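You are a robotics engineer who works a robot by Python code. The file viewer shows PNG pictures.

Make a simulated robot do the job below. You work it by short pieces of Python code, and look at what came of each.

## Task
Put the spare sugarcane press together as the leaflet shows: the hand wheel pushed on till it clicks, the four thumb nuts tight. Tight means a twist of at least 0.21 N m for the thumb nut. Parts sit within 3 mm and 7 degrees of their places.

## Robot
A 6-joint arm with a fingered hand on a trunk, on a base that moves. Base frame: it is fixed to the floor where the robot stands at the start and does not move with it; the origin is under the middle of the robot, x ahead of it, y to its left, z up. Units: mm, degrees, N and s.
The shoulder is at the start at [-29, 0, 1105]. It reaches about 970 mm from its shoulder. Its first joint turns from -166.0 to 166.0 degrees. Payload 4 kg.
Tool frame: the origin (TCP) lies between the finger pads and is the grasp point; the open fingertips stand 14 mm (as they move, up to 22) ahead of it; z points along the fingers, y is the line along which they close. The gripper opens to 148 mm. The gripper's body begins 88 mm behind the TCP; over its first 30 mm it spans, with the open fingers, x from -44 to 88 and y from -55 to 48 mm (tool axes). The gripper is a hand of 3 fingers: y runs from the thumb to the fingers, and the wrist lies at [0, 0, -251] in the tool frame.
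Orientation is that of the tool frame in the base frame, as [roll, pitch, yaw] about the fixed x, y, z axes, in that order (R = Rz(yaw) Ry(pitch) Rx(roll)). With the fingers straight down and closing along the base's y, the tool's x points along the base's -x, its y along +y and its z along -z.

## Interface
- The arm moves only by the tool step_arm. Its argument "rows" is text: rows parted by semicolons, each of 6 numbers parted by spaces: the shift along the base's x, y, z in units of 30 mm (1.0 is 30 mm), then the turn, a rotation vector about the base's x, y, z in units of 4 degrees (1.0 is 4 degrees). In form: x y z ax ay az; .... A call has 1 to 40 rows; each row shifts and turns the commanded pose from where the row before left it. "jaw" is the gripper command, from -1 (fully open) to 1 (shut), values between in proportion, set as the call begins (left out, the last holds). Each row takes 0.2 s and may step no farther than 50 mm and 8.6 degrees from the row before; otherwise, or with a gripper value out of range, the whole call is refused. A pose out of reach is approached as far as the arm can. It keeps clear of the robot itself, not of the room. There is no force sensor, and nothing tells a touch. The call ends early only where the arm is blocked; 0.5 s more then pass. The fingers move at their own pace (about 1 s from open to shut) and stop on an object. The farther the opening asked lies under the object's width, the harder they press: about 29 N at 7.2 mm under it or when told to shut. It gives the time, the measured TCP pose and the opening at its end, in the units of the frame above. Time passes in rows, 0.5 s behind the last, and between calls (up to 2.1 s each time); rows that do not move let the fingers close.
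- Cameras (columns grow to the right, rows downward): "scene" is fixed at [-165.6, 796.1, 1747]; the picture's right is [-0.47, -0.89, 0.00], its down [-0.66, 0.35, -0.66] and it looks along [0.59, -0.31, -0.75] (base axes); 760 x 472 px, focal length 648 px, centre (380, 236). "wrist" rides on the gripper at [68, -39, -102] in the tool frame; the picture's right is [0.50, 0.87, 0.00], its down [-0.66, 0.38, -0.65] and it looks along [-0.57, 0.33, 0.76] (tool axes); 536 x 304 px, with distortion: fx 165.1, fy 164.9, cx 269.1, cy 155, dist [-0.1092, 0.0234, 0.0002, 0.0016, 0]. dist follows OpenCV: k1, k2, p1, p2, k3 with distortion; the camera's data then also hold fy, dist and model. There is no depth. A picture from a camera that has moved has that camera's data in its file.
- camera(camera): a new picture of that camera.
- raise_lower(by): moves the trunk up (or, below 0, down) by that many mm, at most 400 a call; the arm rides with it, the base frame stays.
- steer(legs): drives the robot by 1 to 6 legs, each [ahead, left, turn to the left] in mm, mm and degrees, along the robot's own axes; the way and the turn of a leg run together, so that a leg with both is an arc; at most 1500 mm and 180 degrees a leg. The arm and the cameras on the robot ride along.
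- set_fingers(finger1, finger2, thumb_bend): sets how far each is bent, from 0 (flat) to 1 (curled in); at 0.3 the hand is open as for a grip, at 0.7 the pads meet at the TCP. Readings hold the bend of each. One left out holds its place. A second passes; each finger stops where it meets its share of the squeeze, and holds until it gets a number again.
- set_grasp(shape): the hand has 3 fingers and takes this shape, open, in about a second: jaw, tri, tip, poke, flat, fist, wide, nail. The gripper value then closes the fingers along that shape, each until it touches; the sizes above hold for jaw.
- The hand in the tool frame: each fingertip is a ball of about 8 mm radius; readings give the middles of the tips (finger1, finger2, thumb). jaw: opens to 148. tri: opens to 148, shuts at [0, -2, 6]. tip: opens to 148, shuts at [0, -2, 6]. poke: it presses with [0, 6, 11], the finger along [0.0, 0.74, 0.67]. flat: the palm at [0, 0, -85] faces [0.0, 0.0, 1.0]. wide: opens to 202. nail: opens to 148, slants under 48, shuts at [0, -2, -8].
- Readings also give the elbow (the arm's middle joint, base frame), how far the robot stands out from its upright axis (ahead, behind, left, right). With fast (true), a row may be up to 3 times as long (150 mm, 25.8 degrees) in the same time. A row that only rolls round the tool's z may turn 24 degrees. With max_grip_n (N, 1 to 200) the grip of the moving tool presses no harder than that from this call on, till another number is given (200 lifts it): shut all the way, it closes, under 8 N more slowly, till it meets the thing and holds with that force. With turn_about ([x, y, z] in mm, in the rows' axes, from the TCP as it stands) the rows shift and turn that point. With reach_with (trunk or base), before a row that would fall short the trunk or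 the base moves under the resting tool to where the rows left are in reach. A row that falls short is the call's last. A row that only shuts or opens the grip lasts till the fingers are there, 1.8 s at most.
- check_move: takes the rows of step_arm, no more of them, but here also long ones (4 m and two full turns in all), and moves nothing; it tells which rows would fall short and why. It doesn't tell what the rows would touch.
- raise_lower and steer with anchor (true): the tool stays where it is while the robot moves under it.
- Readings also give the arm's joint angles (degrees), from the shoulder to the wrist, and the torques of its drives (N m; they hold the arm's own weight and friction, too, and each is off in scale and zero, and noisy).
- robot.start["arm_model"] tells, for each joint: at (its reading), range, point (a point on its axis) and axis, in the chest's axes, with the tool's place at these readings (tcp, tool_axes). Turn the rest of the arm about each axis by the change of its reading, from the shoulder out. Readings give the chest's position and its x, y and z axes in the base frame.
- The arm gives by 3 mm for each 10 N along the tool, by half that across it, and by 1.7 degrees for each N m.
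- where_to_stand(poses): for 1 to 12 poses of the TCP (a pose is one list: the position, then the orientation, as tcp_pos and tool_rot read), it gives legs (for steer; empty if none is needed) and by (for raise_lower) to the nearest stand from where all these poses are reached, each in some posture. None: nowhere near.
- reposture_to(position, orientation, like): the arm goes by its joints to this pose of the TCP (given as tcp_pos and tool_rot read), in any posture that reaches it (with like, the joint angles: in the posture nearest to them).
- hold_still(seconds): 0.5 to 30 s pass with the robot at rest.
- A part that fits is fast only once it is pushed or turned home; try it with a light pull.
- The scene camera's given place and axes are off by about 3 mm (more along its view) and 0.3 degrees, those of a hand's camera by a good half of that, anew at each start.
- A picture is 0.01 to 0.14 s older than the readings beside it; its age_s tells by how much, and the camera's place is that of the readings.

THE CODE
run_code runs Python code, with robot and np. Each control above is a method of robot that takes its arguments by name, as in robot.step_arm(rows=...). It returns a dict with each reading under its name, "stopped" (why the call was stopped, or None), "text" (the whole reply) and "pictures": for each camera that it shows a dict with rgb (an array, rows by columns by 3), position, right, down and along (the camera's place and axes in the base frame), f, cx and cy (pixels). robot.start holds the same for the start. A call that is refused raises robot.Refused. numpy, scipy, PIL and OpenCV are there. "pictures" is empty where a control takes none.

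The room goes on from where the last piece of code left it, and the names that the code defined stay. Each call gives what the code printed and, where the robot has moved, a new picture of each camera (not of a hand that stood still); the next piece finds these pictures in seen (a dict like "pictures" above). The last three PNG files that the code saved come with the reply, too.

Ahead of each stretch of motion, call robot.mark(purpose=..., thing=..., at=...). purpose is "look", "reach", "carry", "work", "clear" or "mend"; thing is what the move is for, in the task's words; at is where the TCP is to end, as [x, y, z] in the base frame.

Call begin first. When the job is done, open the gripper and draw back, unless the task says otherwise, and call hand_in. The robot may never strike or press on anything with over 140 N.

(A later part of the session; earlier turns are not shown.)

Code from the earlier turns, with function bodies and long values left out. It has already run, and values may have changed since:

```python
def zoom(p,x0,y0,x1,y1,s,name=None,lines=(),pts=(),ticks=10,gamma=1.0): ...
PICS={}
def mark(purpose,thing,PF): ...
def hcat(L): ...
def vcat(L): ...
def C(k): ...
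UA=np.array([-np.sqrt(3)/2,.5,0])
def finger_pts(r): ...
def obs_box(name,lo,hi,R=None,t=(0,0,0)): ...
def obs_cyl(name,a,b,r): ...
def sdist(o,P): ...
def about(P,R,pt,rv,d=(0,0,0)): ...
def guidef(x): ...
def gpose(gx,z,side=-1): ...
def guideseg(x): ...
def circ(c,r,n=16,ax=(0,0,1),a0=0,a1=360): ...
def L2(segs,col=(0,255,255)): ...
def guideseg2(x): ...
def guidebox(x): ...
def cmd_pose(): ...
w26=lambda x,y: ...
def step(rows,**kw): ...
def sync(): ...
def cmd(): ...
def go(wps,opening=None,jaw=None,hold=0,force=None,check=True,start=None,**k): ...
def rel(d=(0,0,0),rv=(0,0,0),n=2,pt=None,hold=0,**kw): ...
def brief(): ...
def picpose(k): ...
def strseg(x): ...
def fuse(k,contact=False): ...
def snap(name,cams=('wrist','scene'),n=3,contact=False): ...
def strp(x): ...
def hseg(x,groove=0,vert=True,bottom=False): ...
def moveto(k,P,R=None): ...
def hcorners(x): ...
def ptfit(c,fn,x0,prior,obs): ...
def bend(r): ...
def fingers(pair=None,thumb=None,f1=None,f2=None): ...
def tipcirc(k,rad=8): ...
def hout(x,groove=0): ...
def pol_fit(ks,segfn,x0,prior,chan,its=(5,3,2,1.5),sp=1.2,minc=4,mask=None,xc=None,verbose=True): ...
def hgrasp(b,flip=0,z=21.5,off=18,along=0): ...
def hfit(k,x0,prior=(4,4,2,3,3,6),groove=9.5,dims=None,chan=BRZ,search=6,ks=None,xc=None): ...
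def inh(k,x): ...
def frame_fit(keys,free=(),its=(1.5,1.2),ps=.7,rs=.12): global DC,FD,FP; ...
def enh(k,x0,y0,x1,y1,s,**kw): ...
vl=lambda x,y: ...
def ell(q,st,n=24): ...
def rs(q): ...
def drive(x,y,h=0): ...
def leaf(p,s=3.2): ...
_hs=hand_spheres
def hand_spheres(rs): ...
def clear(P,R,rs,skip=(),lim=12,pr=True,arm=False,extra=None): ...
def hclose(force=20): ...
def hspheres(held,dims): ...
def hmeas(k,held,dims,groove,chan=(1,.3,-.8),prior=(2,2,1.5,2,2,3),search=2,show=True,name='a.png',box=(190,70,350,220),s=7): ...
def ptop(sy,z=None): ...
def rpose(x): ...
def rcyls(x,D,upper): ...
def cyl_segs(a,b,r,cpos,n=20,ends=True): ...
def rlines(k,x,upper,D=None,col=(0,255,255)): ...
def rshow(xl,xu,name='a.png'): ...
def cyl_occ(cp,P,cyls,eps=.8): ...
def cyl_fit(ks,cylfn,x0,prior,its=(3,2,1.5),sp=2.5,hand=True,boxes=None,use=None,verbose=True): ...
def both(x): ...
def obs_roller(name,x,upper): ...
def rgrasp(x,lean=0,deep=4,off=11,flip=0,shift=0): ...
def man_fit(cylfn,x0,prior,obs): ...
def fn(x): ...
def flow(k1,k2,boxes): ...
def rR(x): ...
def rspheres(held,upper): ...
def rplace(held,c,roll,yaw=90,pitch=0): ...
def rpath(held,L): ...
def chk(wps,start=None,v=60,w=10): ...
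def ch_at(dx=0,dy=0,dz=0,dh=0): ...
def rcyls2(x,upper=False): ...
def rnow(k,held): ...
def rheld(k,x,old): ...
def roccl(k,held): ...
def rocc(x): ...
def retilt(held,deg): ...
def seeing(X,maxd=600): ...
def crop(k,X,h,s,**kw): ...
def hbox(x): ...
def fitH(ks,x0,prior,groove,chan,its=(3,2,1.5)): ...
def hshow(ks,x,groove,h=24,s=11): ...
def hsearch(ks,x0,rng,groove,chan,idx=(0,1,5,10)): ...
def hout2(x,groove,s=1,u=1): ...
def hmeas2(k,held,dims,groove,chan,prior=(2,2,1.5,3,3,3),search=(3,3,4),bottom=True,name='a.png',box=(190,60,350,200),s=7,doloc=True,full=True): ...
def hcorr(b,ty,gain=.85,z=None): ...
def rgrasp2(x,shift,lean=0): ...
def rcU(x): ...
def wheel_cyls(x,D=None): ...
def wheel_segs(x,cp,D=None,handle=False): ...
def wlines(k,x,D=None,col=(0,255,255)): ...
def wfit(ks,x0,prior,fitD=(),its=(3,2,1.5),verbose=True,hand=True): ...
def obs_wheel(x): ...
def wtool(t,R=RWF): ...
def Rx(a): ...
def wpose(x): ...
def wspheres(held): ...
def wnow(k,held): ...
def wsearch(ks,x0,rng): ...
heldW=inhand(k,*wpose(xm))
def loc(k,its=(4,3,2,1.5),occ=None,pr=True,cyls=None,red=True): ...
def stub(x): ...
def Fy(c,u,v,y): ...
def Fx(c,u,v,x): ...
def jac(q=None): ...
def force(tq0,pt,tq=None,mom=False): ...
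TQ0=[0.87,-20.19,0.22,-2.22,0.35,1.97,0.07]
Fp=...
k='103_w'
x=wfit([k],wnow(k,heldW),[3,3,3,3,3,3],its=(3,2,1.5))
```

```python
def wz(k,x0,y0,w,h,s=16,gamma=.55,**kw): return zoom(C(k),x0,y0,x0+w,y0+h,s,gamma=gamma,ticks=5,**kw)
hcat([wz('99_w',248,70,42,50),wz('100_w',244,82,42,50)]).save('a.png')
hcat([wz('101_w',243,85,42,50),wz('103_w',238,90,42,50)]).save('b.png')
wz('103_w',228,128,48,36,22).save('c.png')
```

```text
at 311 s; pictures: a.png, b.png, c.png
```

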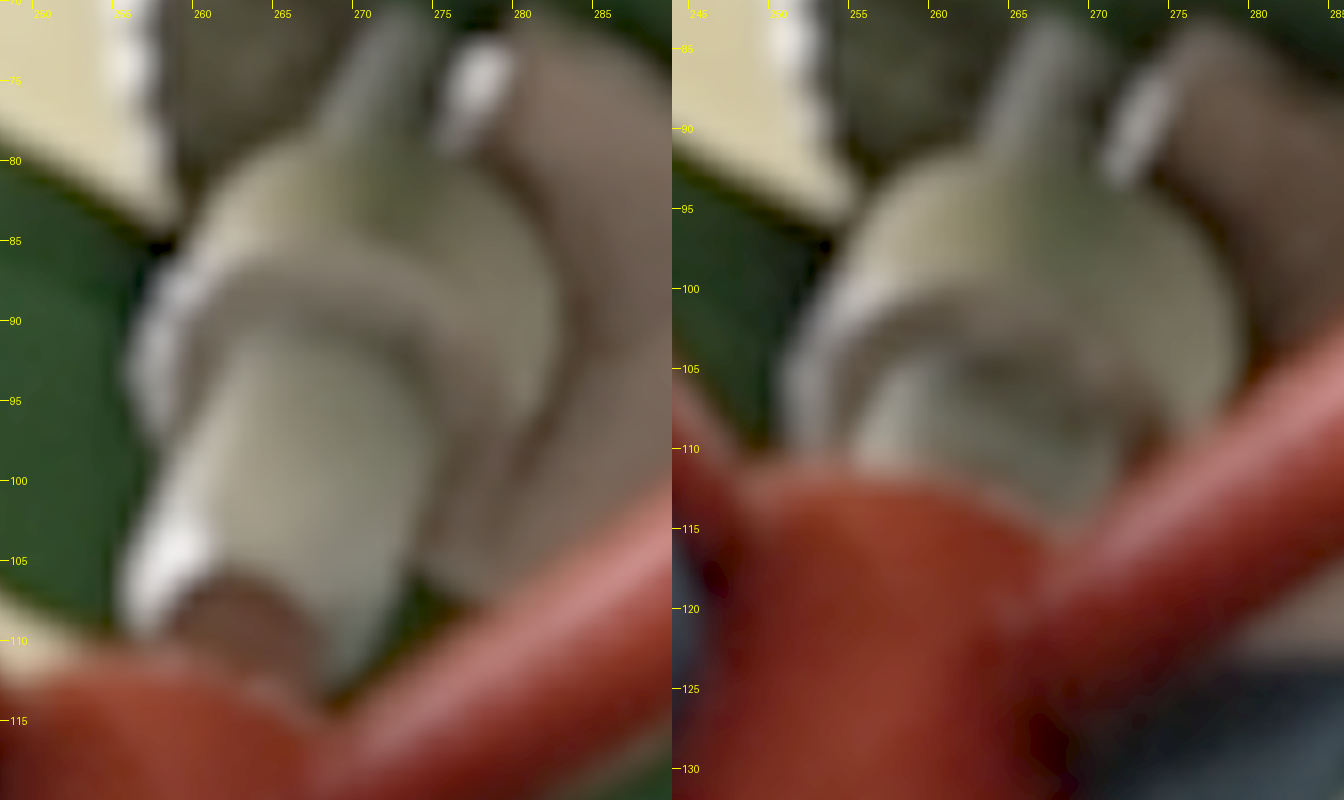

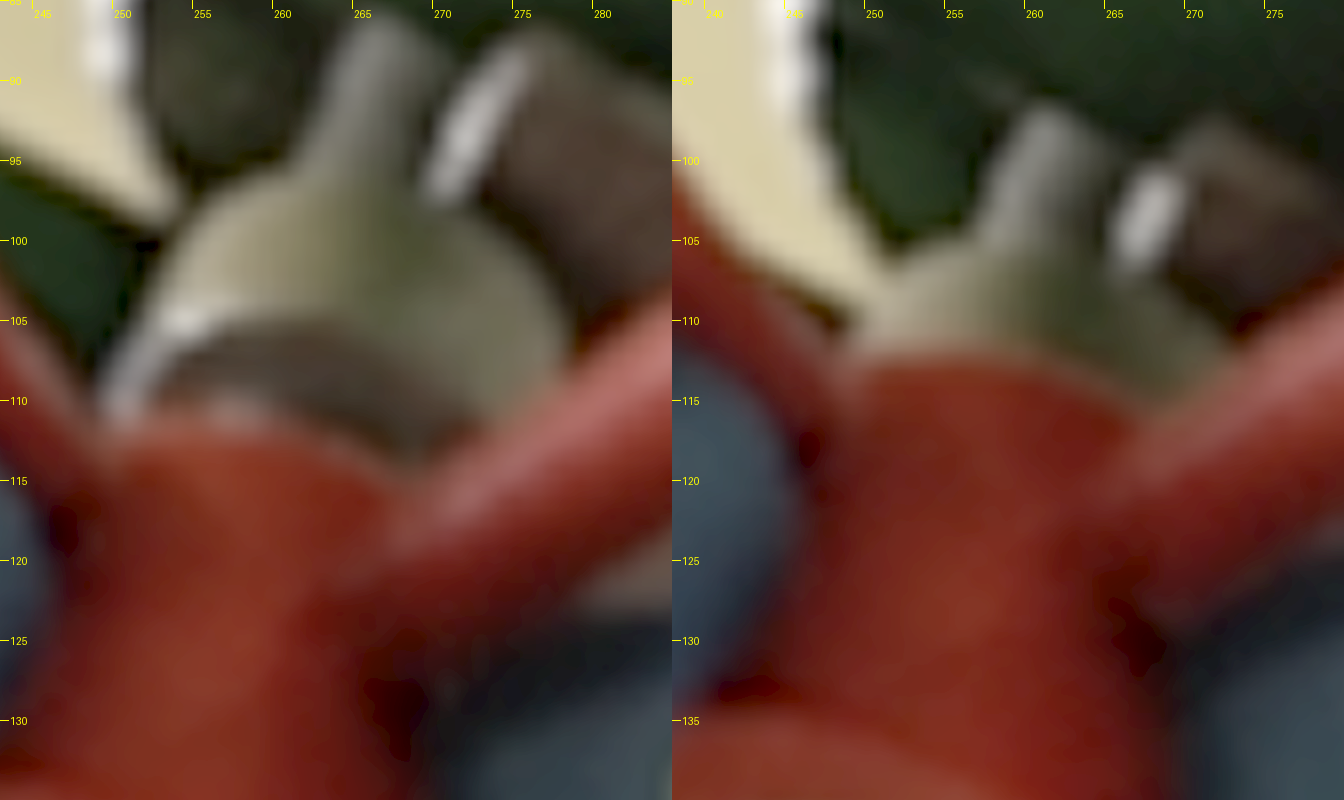

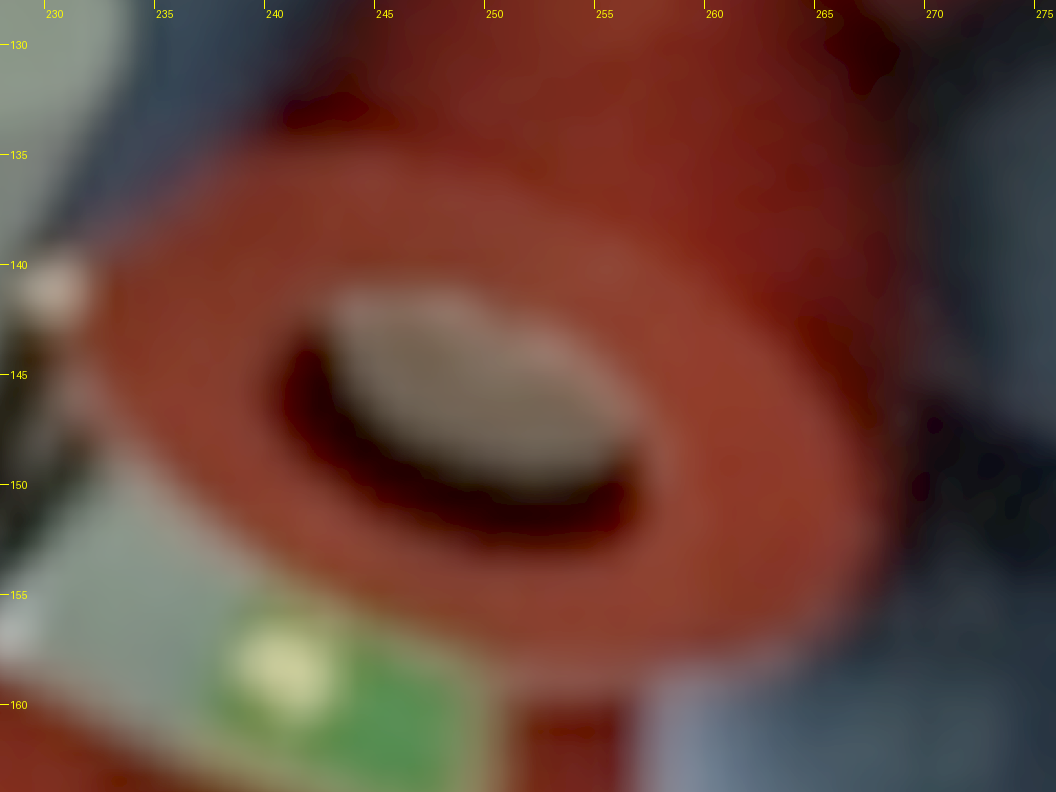

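```python
import inspect
from PIL import Image
brief(); force(TQ0,(0,-112,162))
snap('104',contact=True)
Image.fromarray(PICS['104_s']['rgb']).resize((1520,944),Image.LANCZOS).save('a.png')
Image.fromarray(PICS['104_w']['rgb']).resize((1608,912),Image.LANCZOS).save('b.png')
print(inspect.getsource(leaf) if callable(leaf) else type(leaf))
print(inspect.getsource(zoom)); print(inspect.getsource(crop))
```

```text
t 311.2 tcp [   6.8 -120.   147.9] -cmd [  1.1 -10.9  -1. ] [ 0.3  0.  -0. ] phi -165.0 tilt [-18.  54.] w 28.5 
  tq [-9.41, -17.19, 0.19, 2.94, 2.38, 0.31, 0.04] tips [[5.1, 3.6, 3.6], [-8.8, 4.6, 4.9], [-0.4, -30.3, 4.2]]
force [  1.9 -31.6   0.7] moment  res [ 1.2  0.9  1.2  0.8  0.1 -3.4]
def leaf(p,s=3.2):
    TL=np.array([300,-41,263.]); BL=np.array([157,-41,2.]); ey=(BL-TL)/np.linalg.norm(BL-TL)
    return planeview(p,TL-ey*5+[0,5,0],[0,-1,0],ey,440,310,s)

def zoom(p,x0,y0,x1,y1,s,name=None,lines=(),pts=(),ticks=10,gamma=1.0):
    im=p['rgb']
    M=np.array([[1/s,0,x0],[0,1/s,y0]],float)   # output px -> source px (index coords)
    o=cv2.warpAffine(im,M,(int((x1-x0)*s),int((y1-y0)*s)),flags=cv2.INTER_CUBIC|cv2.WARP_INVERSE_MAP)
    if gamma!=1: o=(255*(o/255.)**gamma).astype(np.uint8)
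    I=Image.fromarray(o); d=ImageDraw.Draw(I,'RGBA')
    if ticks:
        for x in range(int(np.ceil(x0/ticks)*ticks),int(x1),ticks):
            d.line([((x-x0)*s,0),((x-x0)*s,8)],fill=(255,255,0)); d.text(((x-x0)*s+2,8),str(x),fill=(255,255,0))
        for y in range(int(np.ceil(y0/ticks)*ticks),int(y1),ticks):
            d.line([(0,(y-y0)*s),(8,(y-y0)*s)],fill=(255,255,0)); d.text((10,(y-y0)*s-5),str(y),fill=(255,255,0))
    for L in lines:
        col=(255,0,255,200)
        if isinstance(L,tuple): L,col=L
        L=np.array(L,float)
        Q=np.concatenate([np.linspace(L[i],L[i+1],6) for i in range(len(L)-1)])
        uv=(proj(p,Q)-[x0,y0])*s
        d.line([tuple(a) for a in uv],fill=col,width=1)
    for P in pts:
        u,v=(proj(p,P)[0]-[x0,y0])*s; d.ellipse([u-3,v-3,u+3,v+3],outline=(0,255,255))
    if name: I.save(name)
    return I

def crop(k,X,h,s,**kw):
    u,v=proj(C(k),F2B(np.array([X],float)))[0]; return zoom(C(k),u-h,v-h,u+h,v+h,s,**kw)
at 311 s; pictures: a.png, b.png
```

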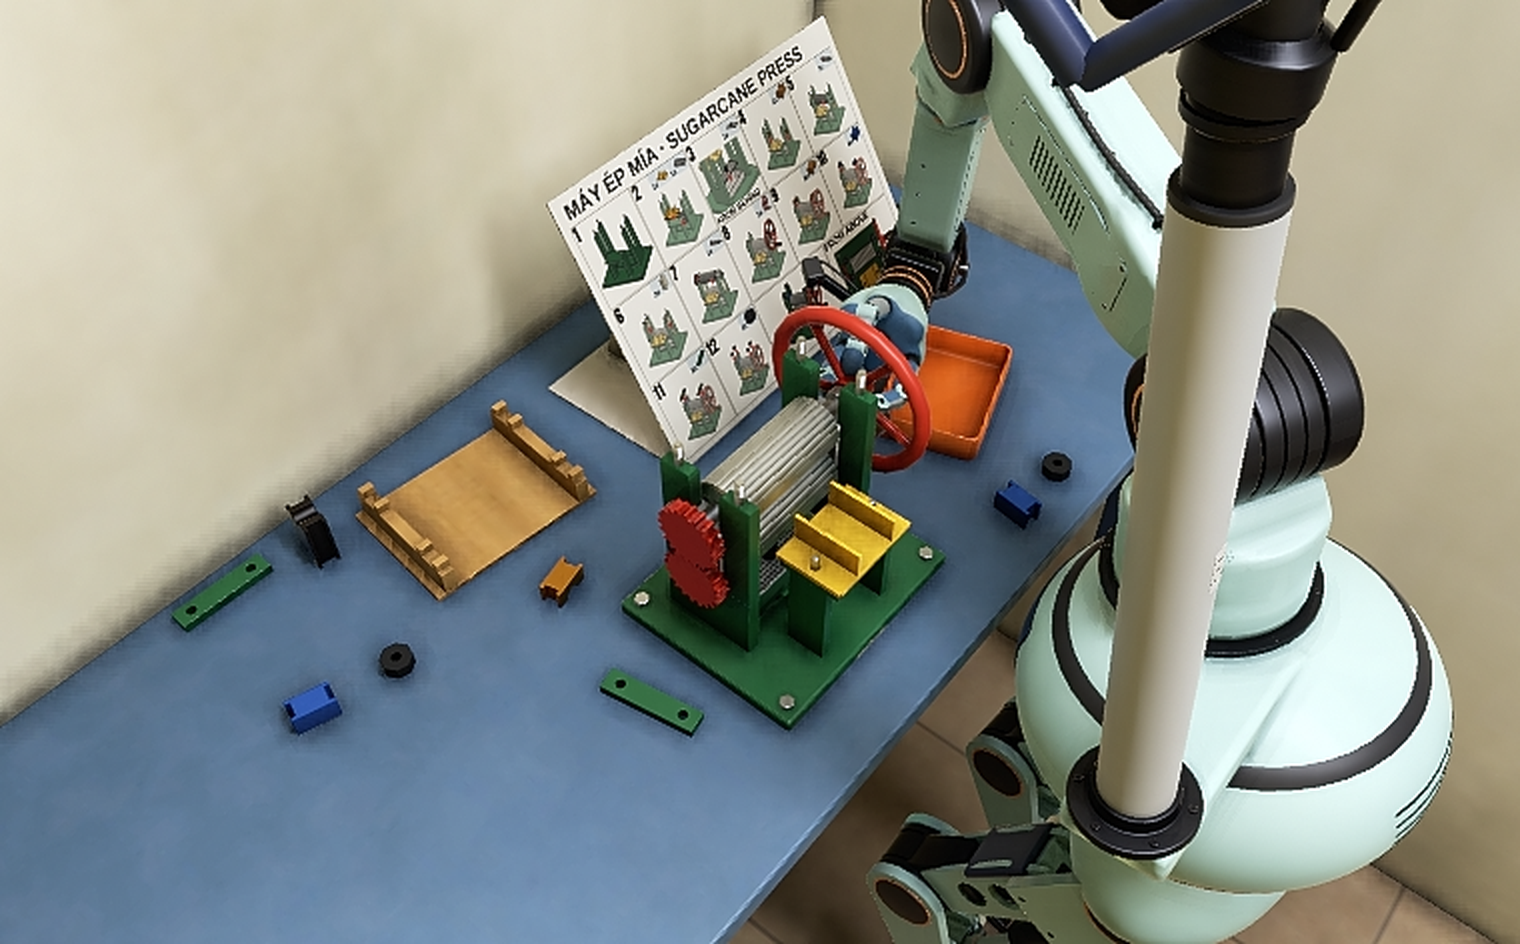

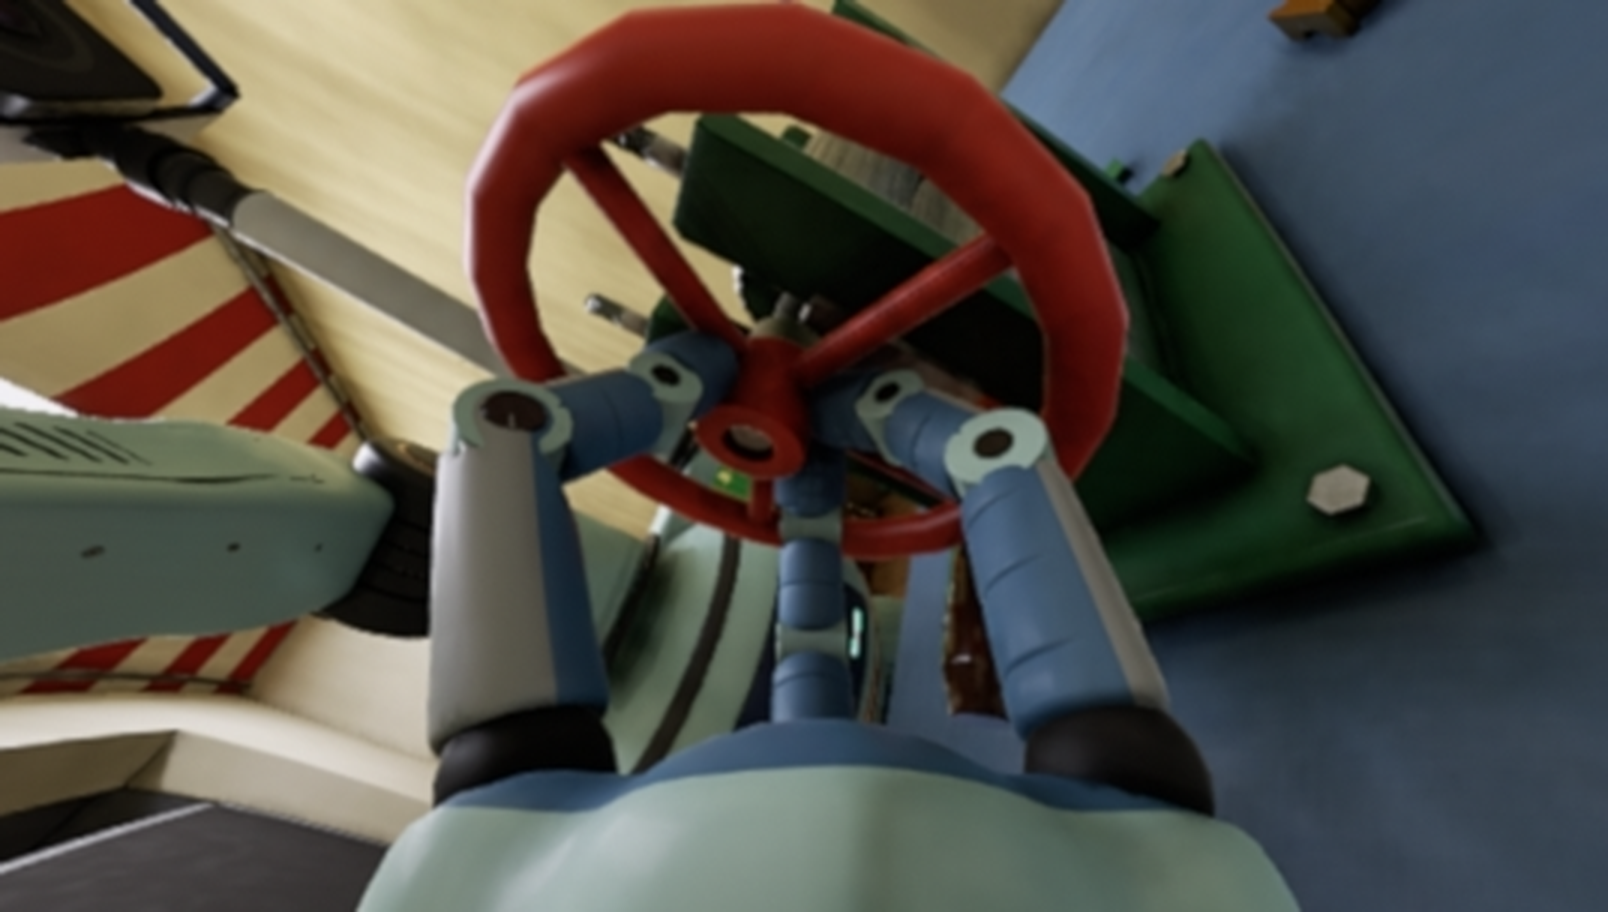

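```python
mark('work','hand wheel',(6.8,-118,148))
rel((0,6,0),n=3,hold=1)
brief(); force(TQ0,(0,-112,162))
snap('105',contact=True)
flow('104_s','105_s',[(328,246,356,272),(388,152,440,180),(440,190,468,238)])
hcat([zoom(C(k),225,80,295,170,9) for k in ['104_w','105_w']]).save('a.png')
```

```text
t 312.1 tcp [   7.1 -119.7  148.4] -cmd [  1.4 -16.6  -0.5] [ 0.6 -0.3  0.1] phi -165.0 tilt [-18.1  53.9] w 29.1 
  tq [-13.32, -16.77, 0.14, 4.01, 3.23, 0.17, 0.13] tips [[4.1, 3.1, 4.2], [-9.7, 3.9, 5.0], [-0.4, -30.3, 4.2]]
force [  1.7 -41.8  -0.7] moment  res [ 0.3  1.1  0.1  0.3  0.2 -1.3]
[(-0.02, 0.05, 0.972), (-0.17, 0.02, 0.976), (-0.17, 0.18, 0.967)]
at 312 s; pictures: scene, wrist, a.png
```

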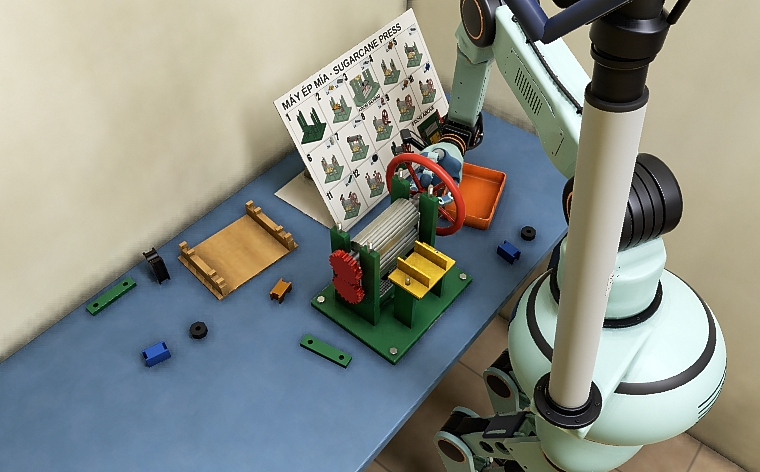

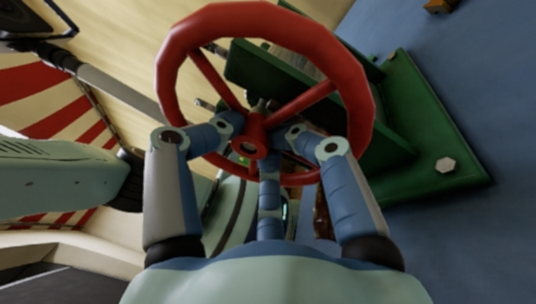

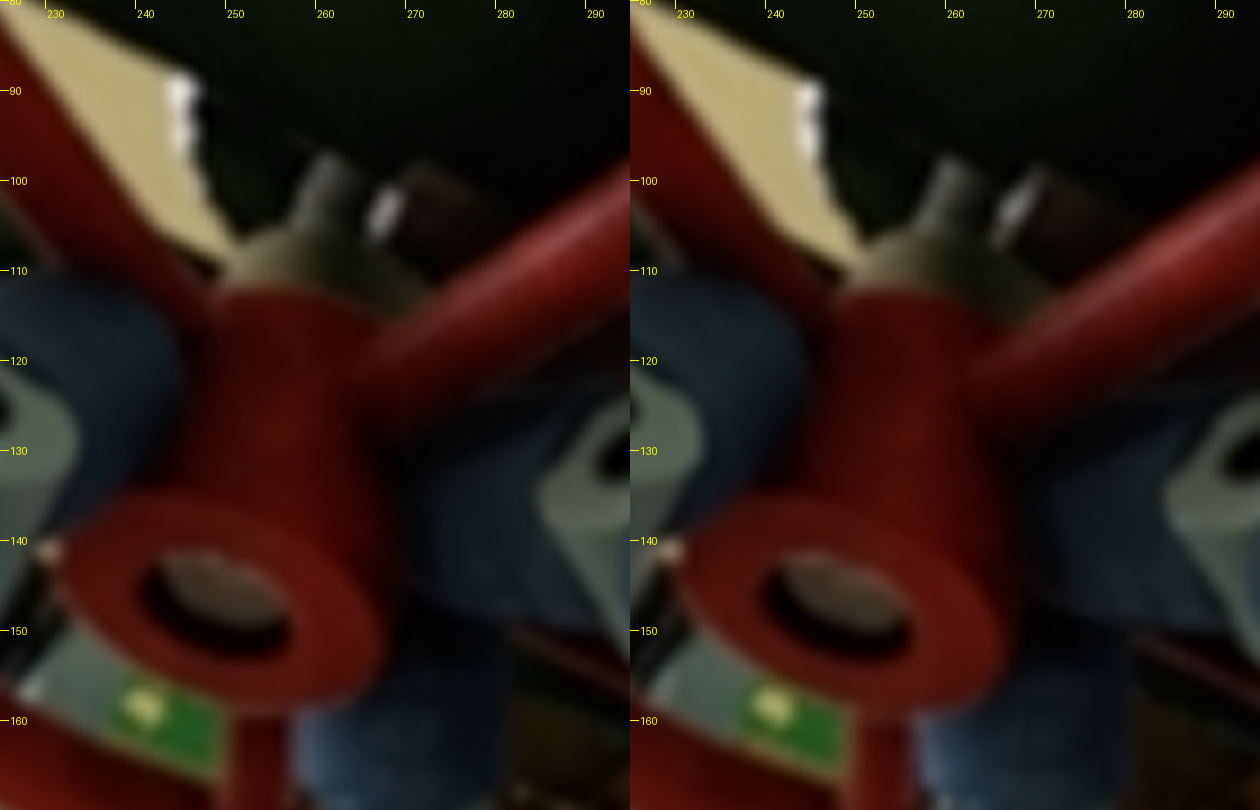

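```python
mark('work','hand wheel',(6.8,-126,148))
rel((0,-23,0),n=5,hold=1)
brief(); force(TQ0,(0,-112,162))
snap('106',contact=True)
flow('99_s','106_s',[(328,246,356,272),(388,152,440,180),(440,190,468,238)])
flow('105_s','106_s',[(328,246,356,272),(388,152,440,180),(440,190,468,238)])
hcat([zoom(C(k),225,80,295,170,9) for k in ['105_w','106_w']]).save('a.png')
```

```text
t 313.5 tcp [   4.5 -125.1  149.3] -cmd [-1.2  0.9  0.4] [ 0.1  0.1 -0.2] phi -165.1 tilt [-17.8  54.1] w 28.6 
  tq [1.97, -19.96, 0.14, -1.95, -0.48, 1.29, -0.02] tips [[5.4, 4.2, 4.9], [-9.8, 5.0, 4.3], [-0.4, -30.3, 4.2]]
force [2.5 2.6 3. ] moment  res [ 0.5 -1.6  0.9  0.2 -0.3 -1.6]
[(0.15, -0.32, 0.93), (-0.73, -0.15, 0.224), (-1.88, -0.87, 0.239)]
[(1.01, -1.07, 0.703), (1.86, -1.06, 0.819), (2.01, -1.33, 0.905)]
at 313 s; pictures: scene, wrist, a.png
```

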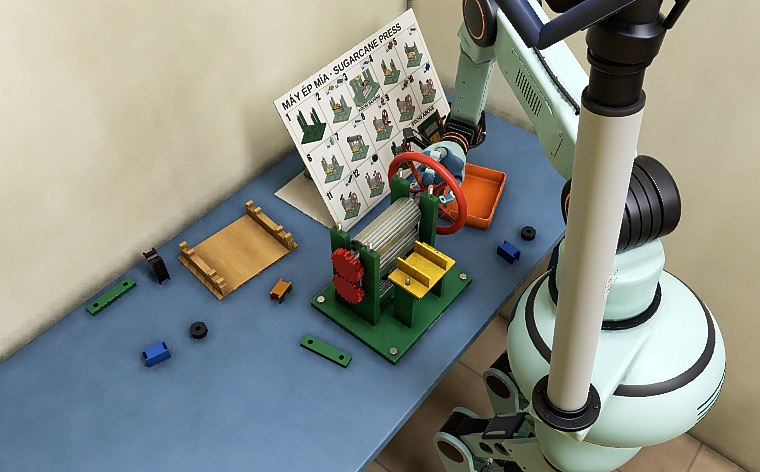

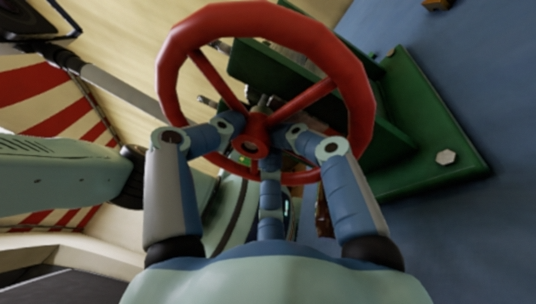

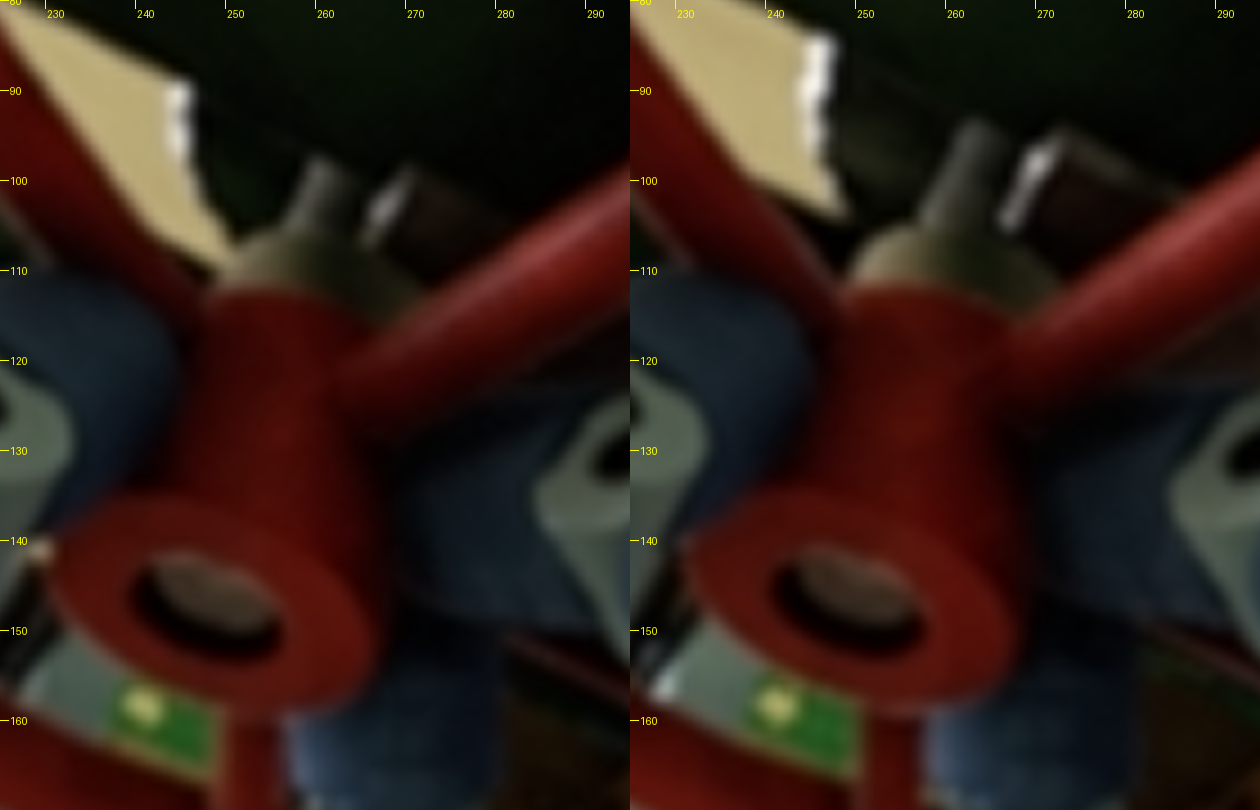

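```python
rel((0,-4,0),n=2,hold=1)
brief(); force(TQ0,(0,-112,162))
snap('107',contact=True)
B=[(330,248,358,270),(388,152,440,180),(440,190,468,238)]
flow('106_s','107_s',B)
vcat([hcat([zoom(C(k),225,80,295,150,9) for k in ['106_w','107_w']]),hcat([zoom(C(k),320,235,380,310,7) for k in ['99_s','105_s','107_s']])]).save('a.png')
```

```text
t 314.1 tcp [   5.1 -126.6  149.5] -cmd [-0.6  3.4  0.6] [-0.   0.2 -0.2] phi -165.0 tilt [-17.8  54.1] w 28.1 
  tq [4.68, -20.15, 0.23, -3.35, -0.88, 1.67, 0.01] tips [[5.4, 4.2, 4.9], [-9.8, 5.0, 4.3], [-0.4, -30.3, 4.2]]
force [ 1.7 10.5  3. ] moment  res [ 0.4 -0.7  0.7  0.1 -0.2 -0.2]
[(0.16, -0.23, 0.939), (0.3, -0.19, 0.961), (0.26, -0.39, 0.952)]
at 314 s; pictures: scene, wrist, a.png
```

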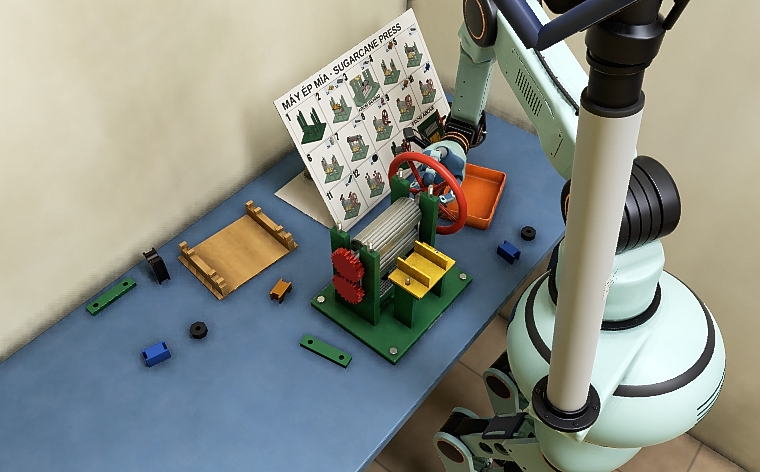

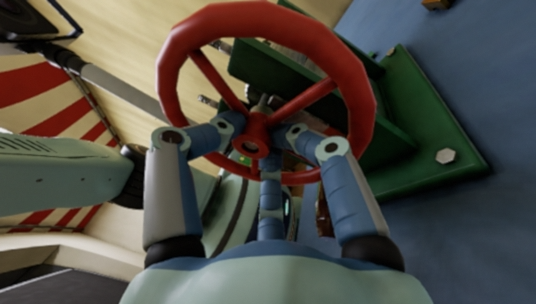

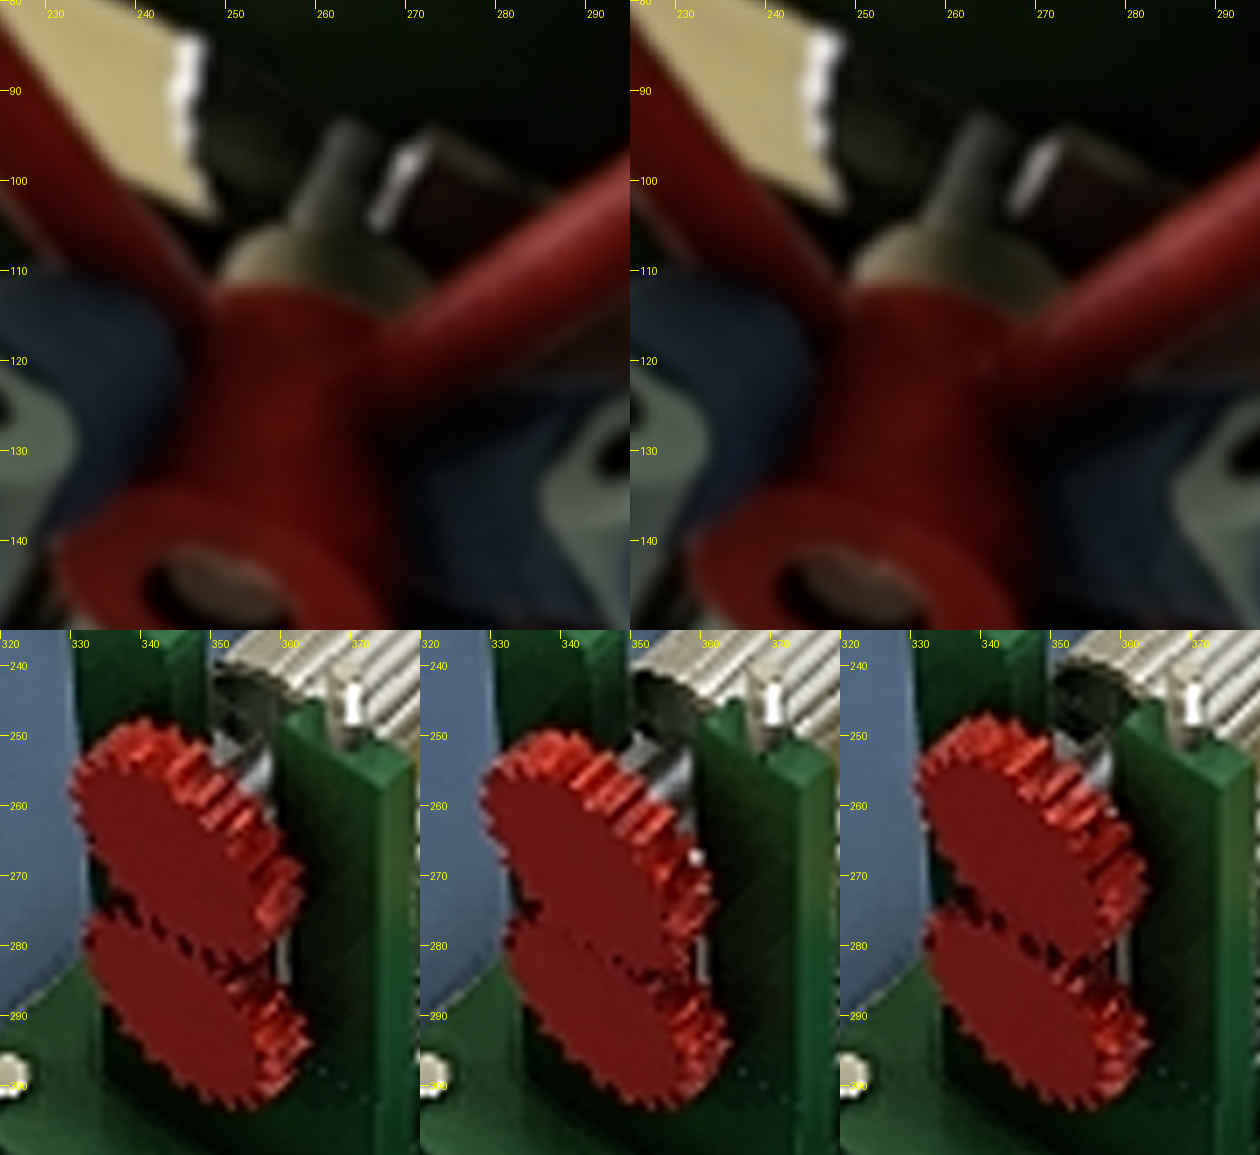

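```python
for k in PICS:
    if k.endswith('_w'):
        try:
            P,R=picpose(k); print(k,P,'phi %.0f'%np.degrees(np.arctan2(*(R@UA)[[1,0]])),np.array(PICS[k]['tips']).round(0).astype(int).tolist())
        except Exception as e: print(k,e)
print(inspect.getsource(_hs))
```

```text
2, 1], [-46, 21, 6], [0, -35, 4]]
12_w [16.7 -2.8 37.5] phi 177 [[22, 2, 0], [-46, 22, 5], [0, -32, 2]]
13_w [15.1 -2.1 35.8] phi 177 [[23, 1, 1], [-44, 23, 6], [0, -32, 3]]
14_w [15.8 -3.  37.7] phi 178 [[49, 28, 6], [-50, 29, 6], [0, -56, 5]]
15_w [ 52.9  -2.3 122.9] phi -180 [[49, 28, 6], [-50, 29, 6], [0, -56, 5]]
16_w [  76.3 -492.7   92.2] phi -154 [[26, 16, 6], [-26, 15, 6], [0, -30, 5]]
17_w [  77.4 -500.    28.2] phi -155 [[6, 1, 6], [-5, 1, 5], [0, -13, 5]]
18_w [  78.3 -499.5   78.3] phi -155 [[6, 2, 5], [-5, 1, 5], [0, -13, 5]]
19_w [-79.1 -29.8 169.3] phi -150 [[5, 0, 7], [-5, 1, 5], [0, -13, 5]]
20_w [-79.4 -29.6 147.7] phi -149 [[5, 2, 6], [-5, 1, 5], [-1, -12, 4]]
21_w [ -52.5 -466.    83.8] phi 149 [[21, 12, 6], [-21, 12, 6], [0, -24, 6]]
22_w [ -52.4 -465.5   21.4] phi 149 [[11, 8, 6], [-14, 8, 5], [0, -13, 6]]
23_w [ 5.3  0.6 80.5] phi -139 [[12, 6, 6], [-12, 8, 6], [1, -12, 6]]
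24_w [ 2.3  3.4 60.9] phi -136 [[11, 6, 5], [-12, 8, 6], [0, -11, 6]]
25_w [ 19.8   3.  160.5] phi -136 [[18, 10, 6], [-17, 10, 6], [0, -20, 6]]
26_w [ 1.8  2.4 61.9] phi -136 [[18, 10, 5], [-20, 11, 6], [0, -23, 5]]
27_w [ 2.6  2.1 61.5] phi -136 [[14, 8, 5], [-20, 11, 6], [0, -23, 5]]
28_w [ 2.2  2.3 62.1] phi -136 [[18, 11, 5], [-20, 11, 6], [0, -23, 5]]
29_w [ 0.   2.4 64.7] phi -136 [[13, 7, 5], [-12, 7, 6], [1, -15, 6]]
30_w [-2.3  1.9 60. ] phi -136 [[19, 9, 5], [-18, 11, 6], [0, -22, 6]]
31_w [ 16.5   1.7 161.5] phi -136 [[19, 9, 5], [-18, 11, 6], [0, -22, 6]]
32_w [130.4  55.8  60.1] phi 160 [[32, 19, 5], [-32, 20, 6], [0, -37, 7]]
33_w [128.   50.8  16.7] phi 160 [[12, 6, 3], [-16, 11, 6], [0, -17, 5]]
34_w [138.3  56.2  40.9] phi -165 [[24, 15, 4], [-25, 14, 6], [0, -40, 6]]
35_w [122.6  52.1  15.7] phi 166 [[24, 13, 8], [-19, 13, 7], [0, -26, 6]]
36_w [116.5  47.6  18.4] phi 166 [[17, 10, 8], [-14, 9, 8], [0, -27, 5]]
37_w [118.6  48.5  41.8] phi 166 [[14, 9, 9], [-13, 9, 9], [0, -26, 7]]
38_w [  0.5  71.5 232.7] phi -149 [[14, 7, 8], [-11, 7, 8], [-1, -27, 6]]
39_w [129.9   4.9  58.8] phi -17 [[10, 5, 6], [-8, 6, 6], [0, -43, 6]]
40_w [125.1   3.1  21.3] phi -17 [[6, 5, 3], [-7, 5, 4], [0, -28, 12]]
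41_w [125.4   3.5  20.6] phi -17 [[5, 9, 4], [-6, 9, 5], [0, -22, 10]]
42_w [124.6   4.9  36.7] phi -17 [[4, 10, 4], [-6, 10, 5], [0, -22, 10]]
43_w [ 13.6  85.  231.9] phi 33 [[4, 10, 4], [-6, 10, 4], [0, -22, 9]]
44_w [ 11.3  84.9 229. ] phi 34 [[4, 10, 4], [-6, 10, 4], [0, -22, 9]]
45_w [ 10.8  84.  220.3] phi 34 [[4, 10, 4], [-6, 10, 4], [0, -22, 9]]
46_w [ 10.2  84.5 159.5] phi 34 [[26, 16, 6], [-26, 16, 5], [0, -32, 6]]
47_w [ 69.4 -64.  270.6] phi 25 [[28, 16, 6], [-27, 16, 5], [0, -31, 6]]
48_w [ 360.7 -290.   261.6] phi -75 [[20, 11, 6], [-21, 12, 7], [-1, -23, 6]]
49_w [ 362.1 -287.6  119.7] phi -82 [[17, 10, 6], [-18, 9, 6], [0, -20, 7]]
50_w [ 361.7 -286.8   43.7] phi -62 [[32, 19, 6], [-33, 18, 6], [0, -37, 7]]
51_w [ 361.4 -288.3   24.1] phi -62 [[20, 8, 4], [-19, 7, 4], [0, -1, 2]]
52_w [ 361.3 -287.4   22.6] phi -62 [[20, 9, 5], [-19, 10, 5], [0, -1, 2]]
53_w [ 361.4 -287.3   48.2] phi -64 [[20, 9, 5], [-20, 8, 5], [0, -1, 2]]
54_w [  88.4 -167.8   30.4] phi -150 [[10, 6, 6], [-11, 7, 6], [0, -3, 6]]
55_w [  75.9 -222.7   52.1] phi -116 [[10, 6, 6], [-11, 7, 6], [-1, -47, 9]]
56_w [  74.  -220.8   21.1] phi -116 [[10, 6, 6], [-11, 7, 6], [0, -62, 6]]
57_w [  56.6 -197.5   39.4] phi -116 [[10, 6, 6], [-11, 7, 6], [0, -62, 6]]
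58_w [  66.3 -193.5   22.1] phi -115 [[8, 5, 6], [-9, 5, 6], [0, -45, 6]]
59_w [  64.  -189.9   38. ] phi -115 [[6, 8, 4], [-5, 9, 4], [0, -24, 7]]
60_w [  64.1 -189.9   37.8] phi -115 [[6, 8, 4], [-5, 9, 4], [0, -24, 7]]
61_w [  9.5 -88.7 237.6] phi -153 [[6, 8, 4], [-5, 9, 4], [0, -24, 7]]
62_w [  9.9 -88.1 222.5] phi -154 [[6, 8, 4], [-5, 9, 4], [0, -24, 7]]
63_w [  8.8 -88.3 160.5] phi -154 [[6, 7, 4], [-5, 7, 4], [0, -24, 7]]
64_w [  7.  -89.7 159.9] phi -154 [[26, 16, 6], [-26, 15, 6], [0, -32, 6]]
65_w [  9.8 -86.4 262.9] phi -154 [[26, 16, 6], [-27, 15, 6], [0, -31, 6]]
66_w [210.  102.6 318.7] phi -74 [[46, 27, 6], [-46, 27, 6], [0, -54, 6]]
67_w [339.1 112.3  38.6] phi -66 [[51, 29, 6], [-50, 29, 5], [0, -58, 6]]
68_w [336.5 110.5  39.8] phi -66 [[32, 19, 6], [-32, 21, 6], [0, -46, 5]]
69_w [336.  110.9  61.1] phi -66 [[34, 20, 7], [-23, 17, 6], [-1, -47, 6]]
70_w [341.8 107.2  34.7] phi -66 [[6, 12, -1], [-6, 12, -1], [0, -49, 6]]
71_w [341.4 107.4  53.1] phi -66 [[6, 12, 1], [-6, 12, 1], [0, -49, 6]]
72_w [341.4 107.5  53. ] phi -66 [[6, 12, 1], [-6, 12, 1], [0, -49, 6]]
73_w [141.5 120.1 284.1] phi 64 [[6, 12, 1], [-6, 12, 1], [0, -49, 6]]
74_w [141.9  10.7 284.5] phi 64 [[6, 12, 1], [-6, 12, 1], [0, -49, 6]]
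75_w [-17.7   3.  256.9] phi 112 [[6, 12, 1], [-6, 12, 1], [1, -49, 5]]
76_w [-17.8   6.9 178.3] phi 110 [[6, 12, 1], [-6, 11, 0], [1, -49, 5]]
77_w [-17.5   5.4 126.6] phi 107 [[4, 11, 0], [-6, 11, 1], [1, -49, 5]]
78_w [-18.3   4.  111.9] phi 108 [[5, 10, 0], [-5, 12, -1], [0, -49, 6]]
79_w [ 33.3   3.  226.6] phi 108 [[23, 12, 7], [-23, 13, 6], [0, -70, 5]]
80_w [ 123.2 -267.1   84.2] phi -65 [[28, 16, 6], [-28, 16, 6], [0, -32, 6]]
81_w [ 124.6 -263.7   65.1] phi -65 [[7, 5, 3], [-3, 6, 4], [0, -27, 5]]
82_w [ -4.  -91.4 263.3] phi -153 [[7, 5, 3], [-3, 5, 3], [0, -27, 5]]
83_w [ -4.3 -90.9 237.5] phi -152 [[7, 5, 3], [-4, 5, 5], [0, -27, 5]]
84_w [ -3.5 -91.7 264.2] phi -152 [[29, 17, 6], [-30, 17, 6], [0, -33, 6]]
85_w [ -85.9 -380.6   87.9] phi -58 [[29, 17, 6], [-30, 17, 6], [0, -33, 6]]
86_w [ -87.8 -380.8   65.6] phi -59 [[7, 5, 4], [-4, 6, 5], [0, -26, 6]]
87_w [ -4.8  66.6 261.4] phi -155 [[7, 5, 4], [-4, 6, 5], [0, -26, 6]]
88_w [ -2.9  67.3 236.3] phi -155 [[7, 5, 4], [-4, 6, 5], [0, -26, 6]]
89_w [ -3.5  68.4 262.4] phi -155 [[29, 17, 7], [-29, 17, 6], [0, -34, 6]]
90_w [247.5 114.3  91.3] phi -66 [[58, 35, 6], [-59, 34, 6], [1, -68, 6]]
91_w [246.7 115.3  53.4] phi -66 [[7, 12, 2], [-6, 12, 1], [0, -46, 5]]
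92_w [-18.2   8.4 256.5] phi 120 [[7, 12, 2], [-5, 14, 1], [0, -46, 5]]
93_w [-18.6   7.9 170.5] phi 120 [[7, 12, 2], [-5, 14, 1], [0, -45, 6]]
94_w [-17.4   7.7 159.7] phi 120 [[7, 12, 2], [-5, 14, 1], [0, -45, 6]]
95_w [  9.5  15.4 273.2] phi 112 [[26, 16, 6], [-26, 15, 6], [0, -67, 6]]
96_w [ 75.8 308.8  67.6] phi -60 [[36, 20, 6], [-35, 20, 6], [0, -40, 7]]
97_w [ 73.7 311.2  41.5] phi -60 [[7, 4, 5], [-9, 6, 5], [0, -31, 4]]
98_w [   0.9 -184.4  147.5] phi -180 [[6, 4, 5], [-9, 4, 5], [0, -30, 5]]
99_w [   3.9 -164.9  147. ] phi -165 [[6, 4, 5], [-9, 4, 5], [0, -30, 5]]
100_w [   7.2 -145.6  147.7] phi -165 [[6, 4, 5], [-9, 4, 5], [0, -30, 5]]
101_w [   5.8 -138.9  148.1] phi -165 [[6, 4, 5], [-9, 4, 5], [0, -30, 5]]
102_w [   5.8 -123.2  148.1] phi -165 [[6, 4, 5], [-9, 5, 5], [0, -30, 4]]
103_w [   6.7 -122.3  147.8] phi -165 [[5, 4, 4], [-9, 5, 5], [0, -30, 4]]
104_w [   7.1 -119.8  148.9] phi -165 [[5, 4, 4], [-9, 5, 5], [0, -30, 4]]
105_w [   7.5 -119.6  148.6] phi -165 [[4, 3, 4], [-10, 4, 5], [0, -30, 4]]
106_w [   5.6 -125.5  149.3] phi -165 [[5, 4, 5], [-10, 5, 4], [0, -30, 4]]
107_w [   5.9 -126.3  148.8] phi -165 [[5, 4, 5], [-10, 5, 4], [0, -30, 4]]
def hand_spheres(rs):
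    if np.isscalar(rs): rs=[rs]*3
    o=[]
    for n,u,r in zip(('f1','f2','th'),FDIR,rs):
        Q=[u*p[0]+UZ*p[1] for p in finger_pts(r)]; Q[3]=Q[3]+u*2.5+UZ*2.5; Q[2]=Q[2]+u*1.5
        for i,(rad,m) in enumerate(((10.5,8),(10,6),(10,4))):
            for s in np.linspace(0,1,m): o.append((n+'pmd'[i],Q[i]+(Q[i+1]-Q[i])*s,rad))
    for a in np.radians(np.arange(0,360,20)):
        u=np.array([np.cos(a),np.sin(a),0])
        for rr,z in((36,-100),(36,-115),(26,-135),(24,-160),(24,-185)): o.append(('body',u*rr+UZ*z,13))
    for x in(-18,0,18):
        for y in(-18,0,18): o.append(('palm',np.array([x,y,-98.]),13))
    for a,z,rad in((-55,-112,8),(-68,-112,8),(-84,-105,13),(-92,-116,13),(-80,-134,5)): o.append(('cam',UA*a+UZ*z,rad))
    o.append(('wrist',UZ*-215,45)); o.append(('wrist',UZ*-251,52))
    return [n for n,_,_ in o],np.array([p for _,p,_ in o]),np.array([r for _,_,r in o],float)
at 314 s; pictures: none, as the robot has not moved
```

```python
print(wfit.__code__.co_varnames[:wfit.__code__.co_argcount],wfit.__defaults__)
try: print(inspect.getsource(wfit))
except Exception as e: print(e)
x=wnow('107_w',heldW); print(x); print([ (a.round(1),b.round(1),r) for a,b,r in wheel_cyls(x)])
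print(wnow('105_w',heldW))
hcat([zoom(C(k),380,140,480,245,7,lines=wlines(k,wnow(k[:-1]+'w',heldW))) for k in ['105_s','107_s']]).save('a.png')
```

```text
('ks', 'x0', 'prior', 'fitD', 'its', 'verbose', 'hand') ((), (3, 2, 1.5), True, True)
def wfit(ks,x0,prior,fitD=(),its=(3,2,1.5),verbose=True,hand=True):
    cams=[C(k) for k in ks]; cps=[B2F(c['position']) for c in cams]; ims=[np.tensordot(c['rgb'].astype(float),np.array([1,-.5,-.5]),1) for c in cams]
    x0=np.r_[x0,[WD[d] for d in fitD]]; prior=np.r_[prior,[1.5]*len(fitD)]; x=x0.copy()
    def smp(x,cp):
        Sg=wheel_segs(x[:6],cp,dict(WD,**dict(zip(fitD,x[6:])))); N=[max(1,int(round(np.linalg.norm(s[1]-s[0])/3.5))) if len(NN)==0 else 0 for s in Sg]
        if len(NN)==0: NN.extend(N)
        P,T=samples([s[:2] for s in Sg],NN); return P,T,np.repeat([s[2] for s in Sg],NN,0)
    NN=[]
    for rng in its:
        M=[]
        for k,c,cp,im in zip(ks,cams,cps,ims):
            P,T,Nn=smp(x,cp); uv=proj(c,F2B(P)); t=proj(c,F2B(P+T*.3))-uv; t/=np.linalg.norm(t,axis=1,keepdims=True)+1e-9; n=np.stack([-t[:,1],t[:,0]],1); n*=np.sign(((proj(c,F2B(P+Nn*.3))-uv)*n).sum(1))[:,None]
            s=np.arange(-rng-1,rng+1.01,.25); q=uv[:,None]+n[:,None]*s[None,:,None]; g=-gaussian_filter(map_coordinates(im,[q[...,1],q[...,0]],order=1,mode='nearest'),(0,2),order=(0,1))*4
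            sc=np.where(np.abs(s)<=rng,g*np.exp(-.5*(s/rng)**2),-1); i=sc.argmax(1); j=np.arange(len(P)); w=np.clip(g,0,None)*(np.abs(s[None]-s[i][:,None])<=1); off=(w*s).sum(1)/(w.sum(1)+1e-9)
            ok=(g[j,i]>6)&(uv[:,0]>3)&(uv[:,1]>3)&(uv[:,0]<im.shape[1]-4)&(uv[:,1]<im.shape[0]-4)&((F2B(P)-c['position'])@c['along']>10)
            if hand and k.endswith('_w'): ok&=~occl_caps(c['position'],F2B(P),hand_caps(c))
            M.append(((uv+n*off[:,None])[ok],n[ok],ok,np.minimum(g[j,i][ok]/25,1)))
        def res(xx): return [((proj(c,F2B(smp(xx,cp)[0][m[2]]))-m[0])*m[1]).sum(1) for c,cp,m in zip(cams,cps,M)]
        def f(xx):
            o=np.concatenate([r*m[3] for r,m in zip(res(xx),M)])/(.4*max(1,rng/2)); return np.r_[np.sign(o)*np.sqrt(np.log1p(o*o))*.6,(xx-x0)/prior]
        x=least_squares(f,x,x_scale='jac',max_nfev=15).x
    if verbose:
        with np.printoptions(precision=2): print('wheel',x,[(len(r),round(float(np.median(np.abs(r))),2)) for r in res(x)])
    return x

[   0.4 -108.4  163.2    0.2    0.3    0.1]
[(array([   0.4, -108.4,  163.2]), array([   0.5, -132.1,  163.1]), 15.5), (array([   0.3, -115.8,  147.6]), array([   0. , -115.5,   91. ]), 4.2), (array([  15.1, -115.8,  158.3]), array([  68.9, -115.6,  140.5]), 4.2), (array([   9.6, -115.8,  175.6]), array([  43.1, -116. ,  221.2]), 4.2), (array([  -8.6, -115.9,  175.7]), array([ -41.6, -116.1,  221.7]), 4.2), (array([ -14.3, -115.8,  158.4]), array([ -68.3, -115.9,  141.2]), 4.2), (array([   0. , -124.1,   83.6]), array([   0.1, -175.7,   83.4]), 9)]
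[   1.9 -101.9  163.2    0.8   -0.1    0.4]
at 314 s; pictures: a.png
```

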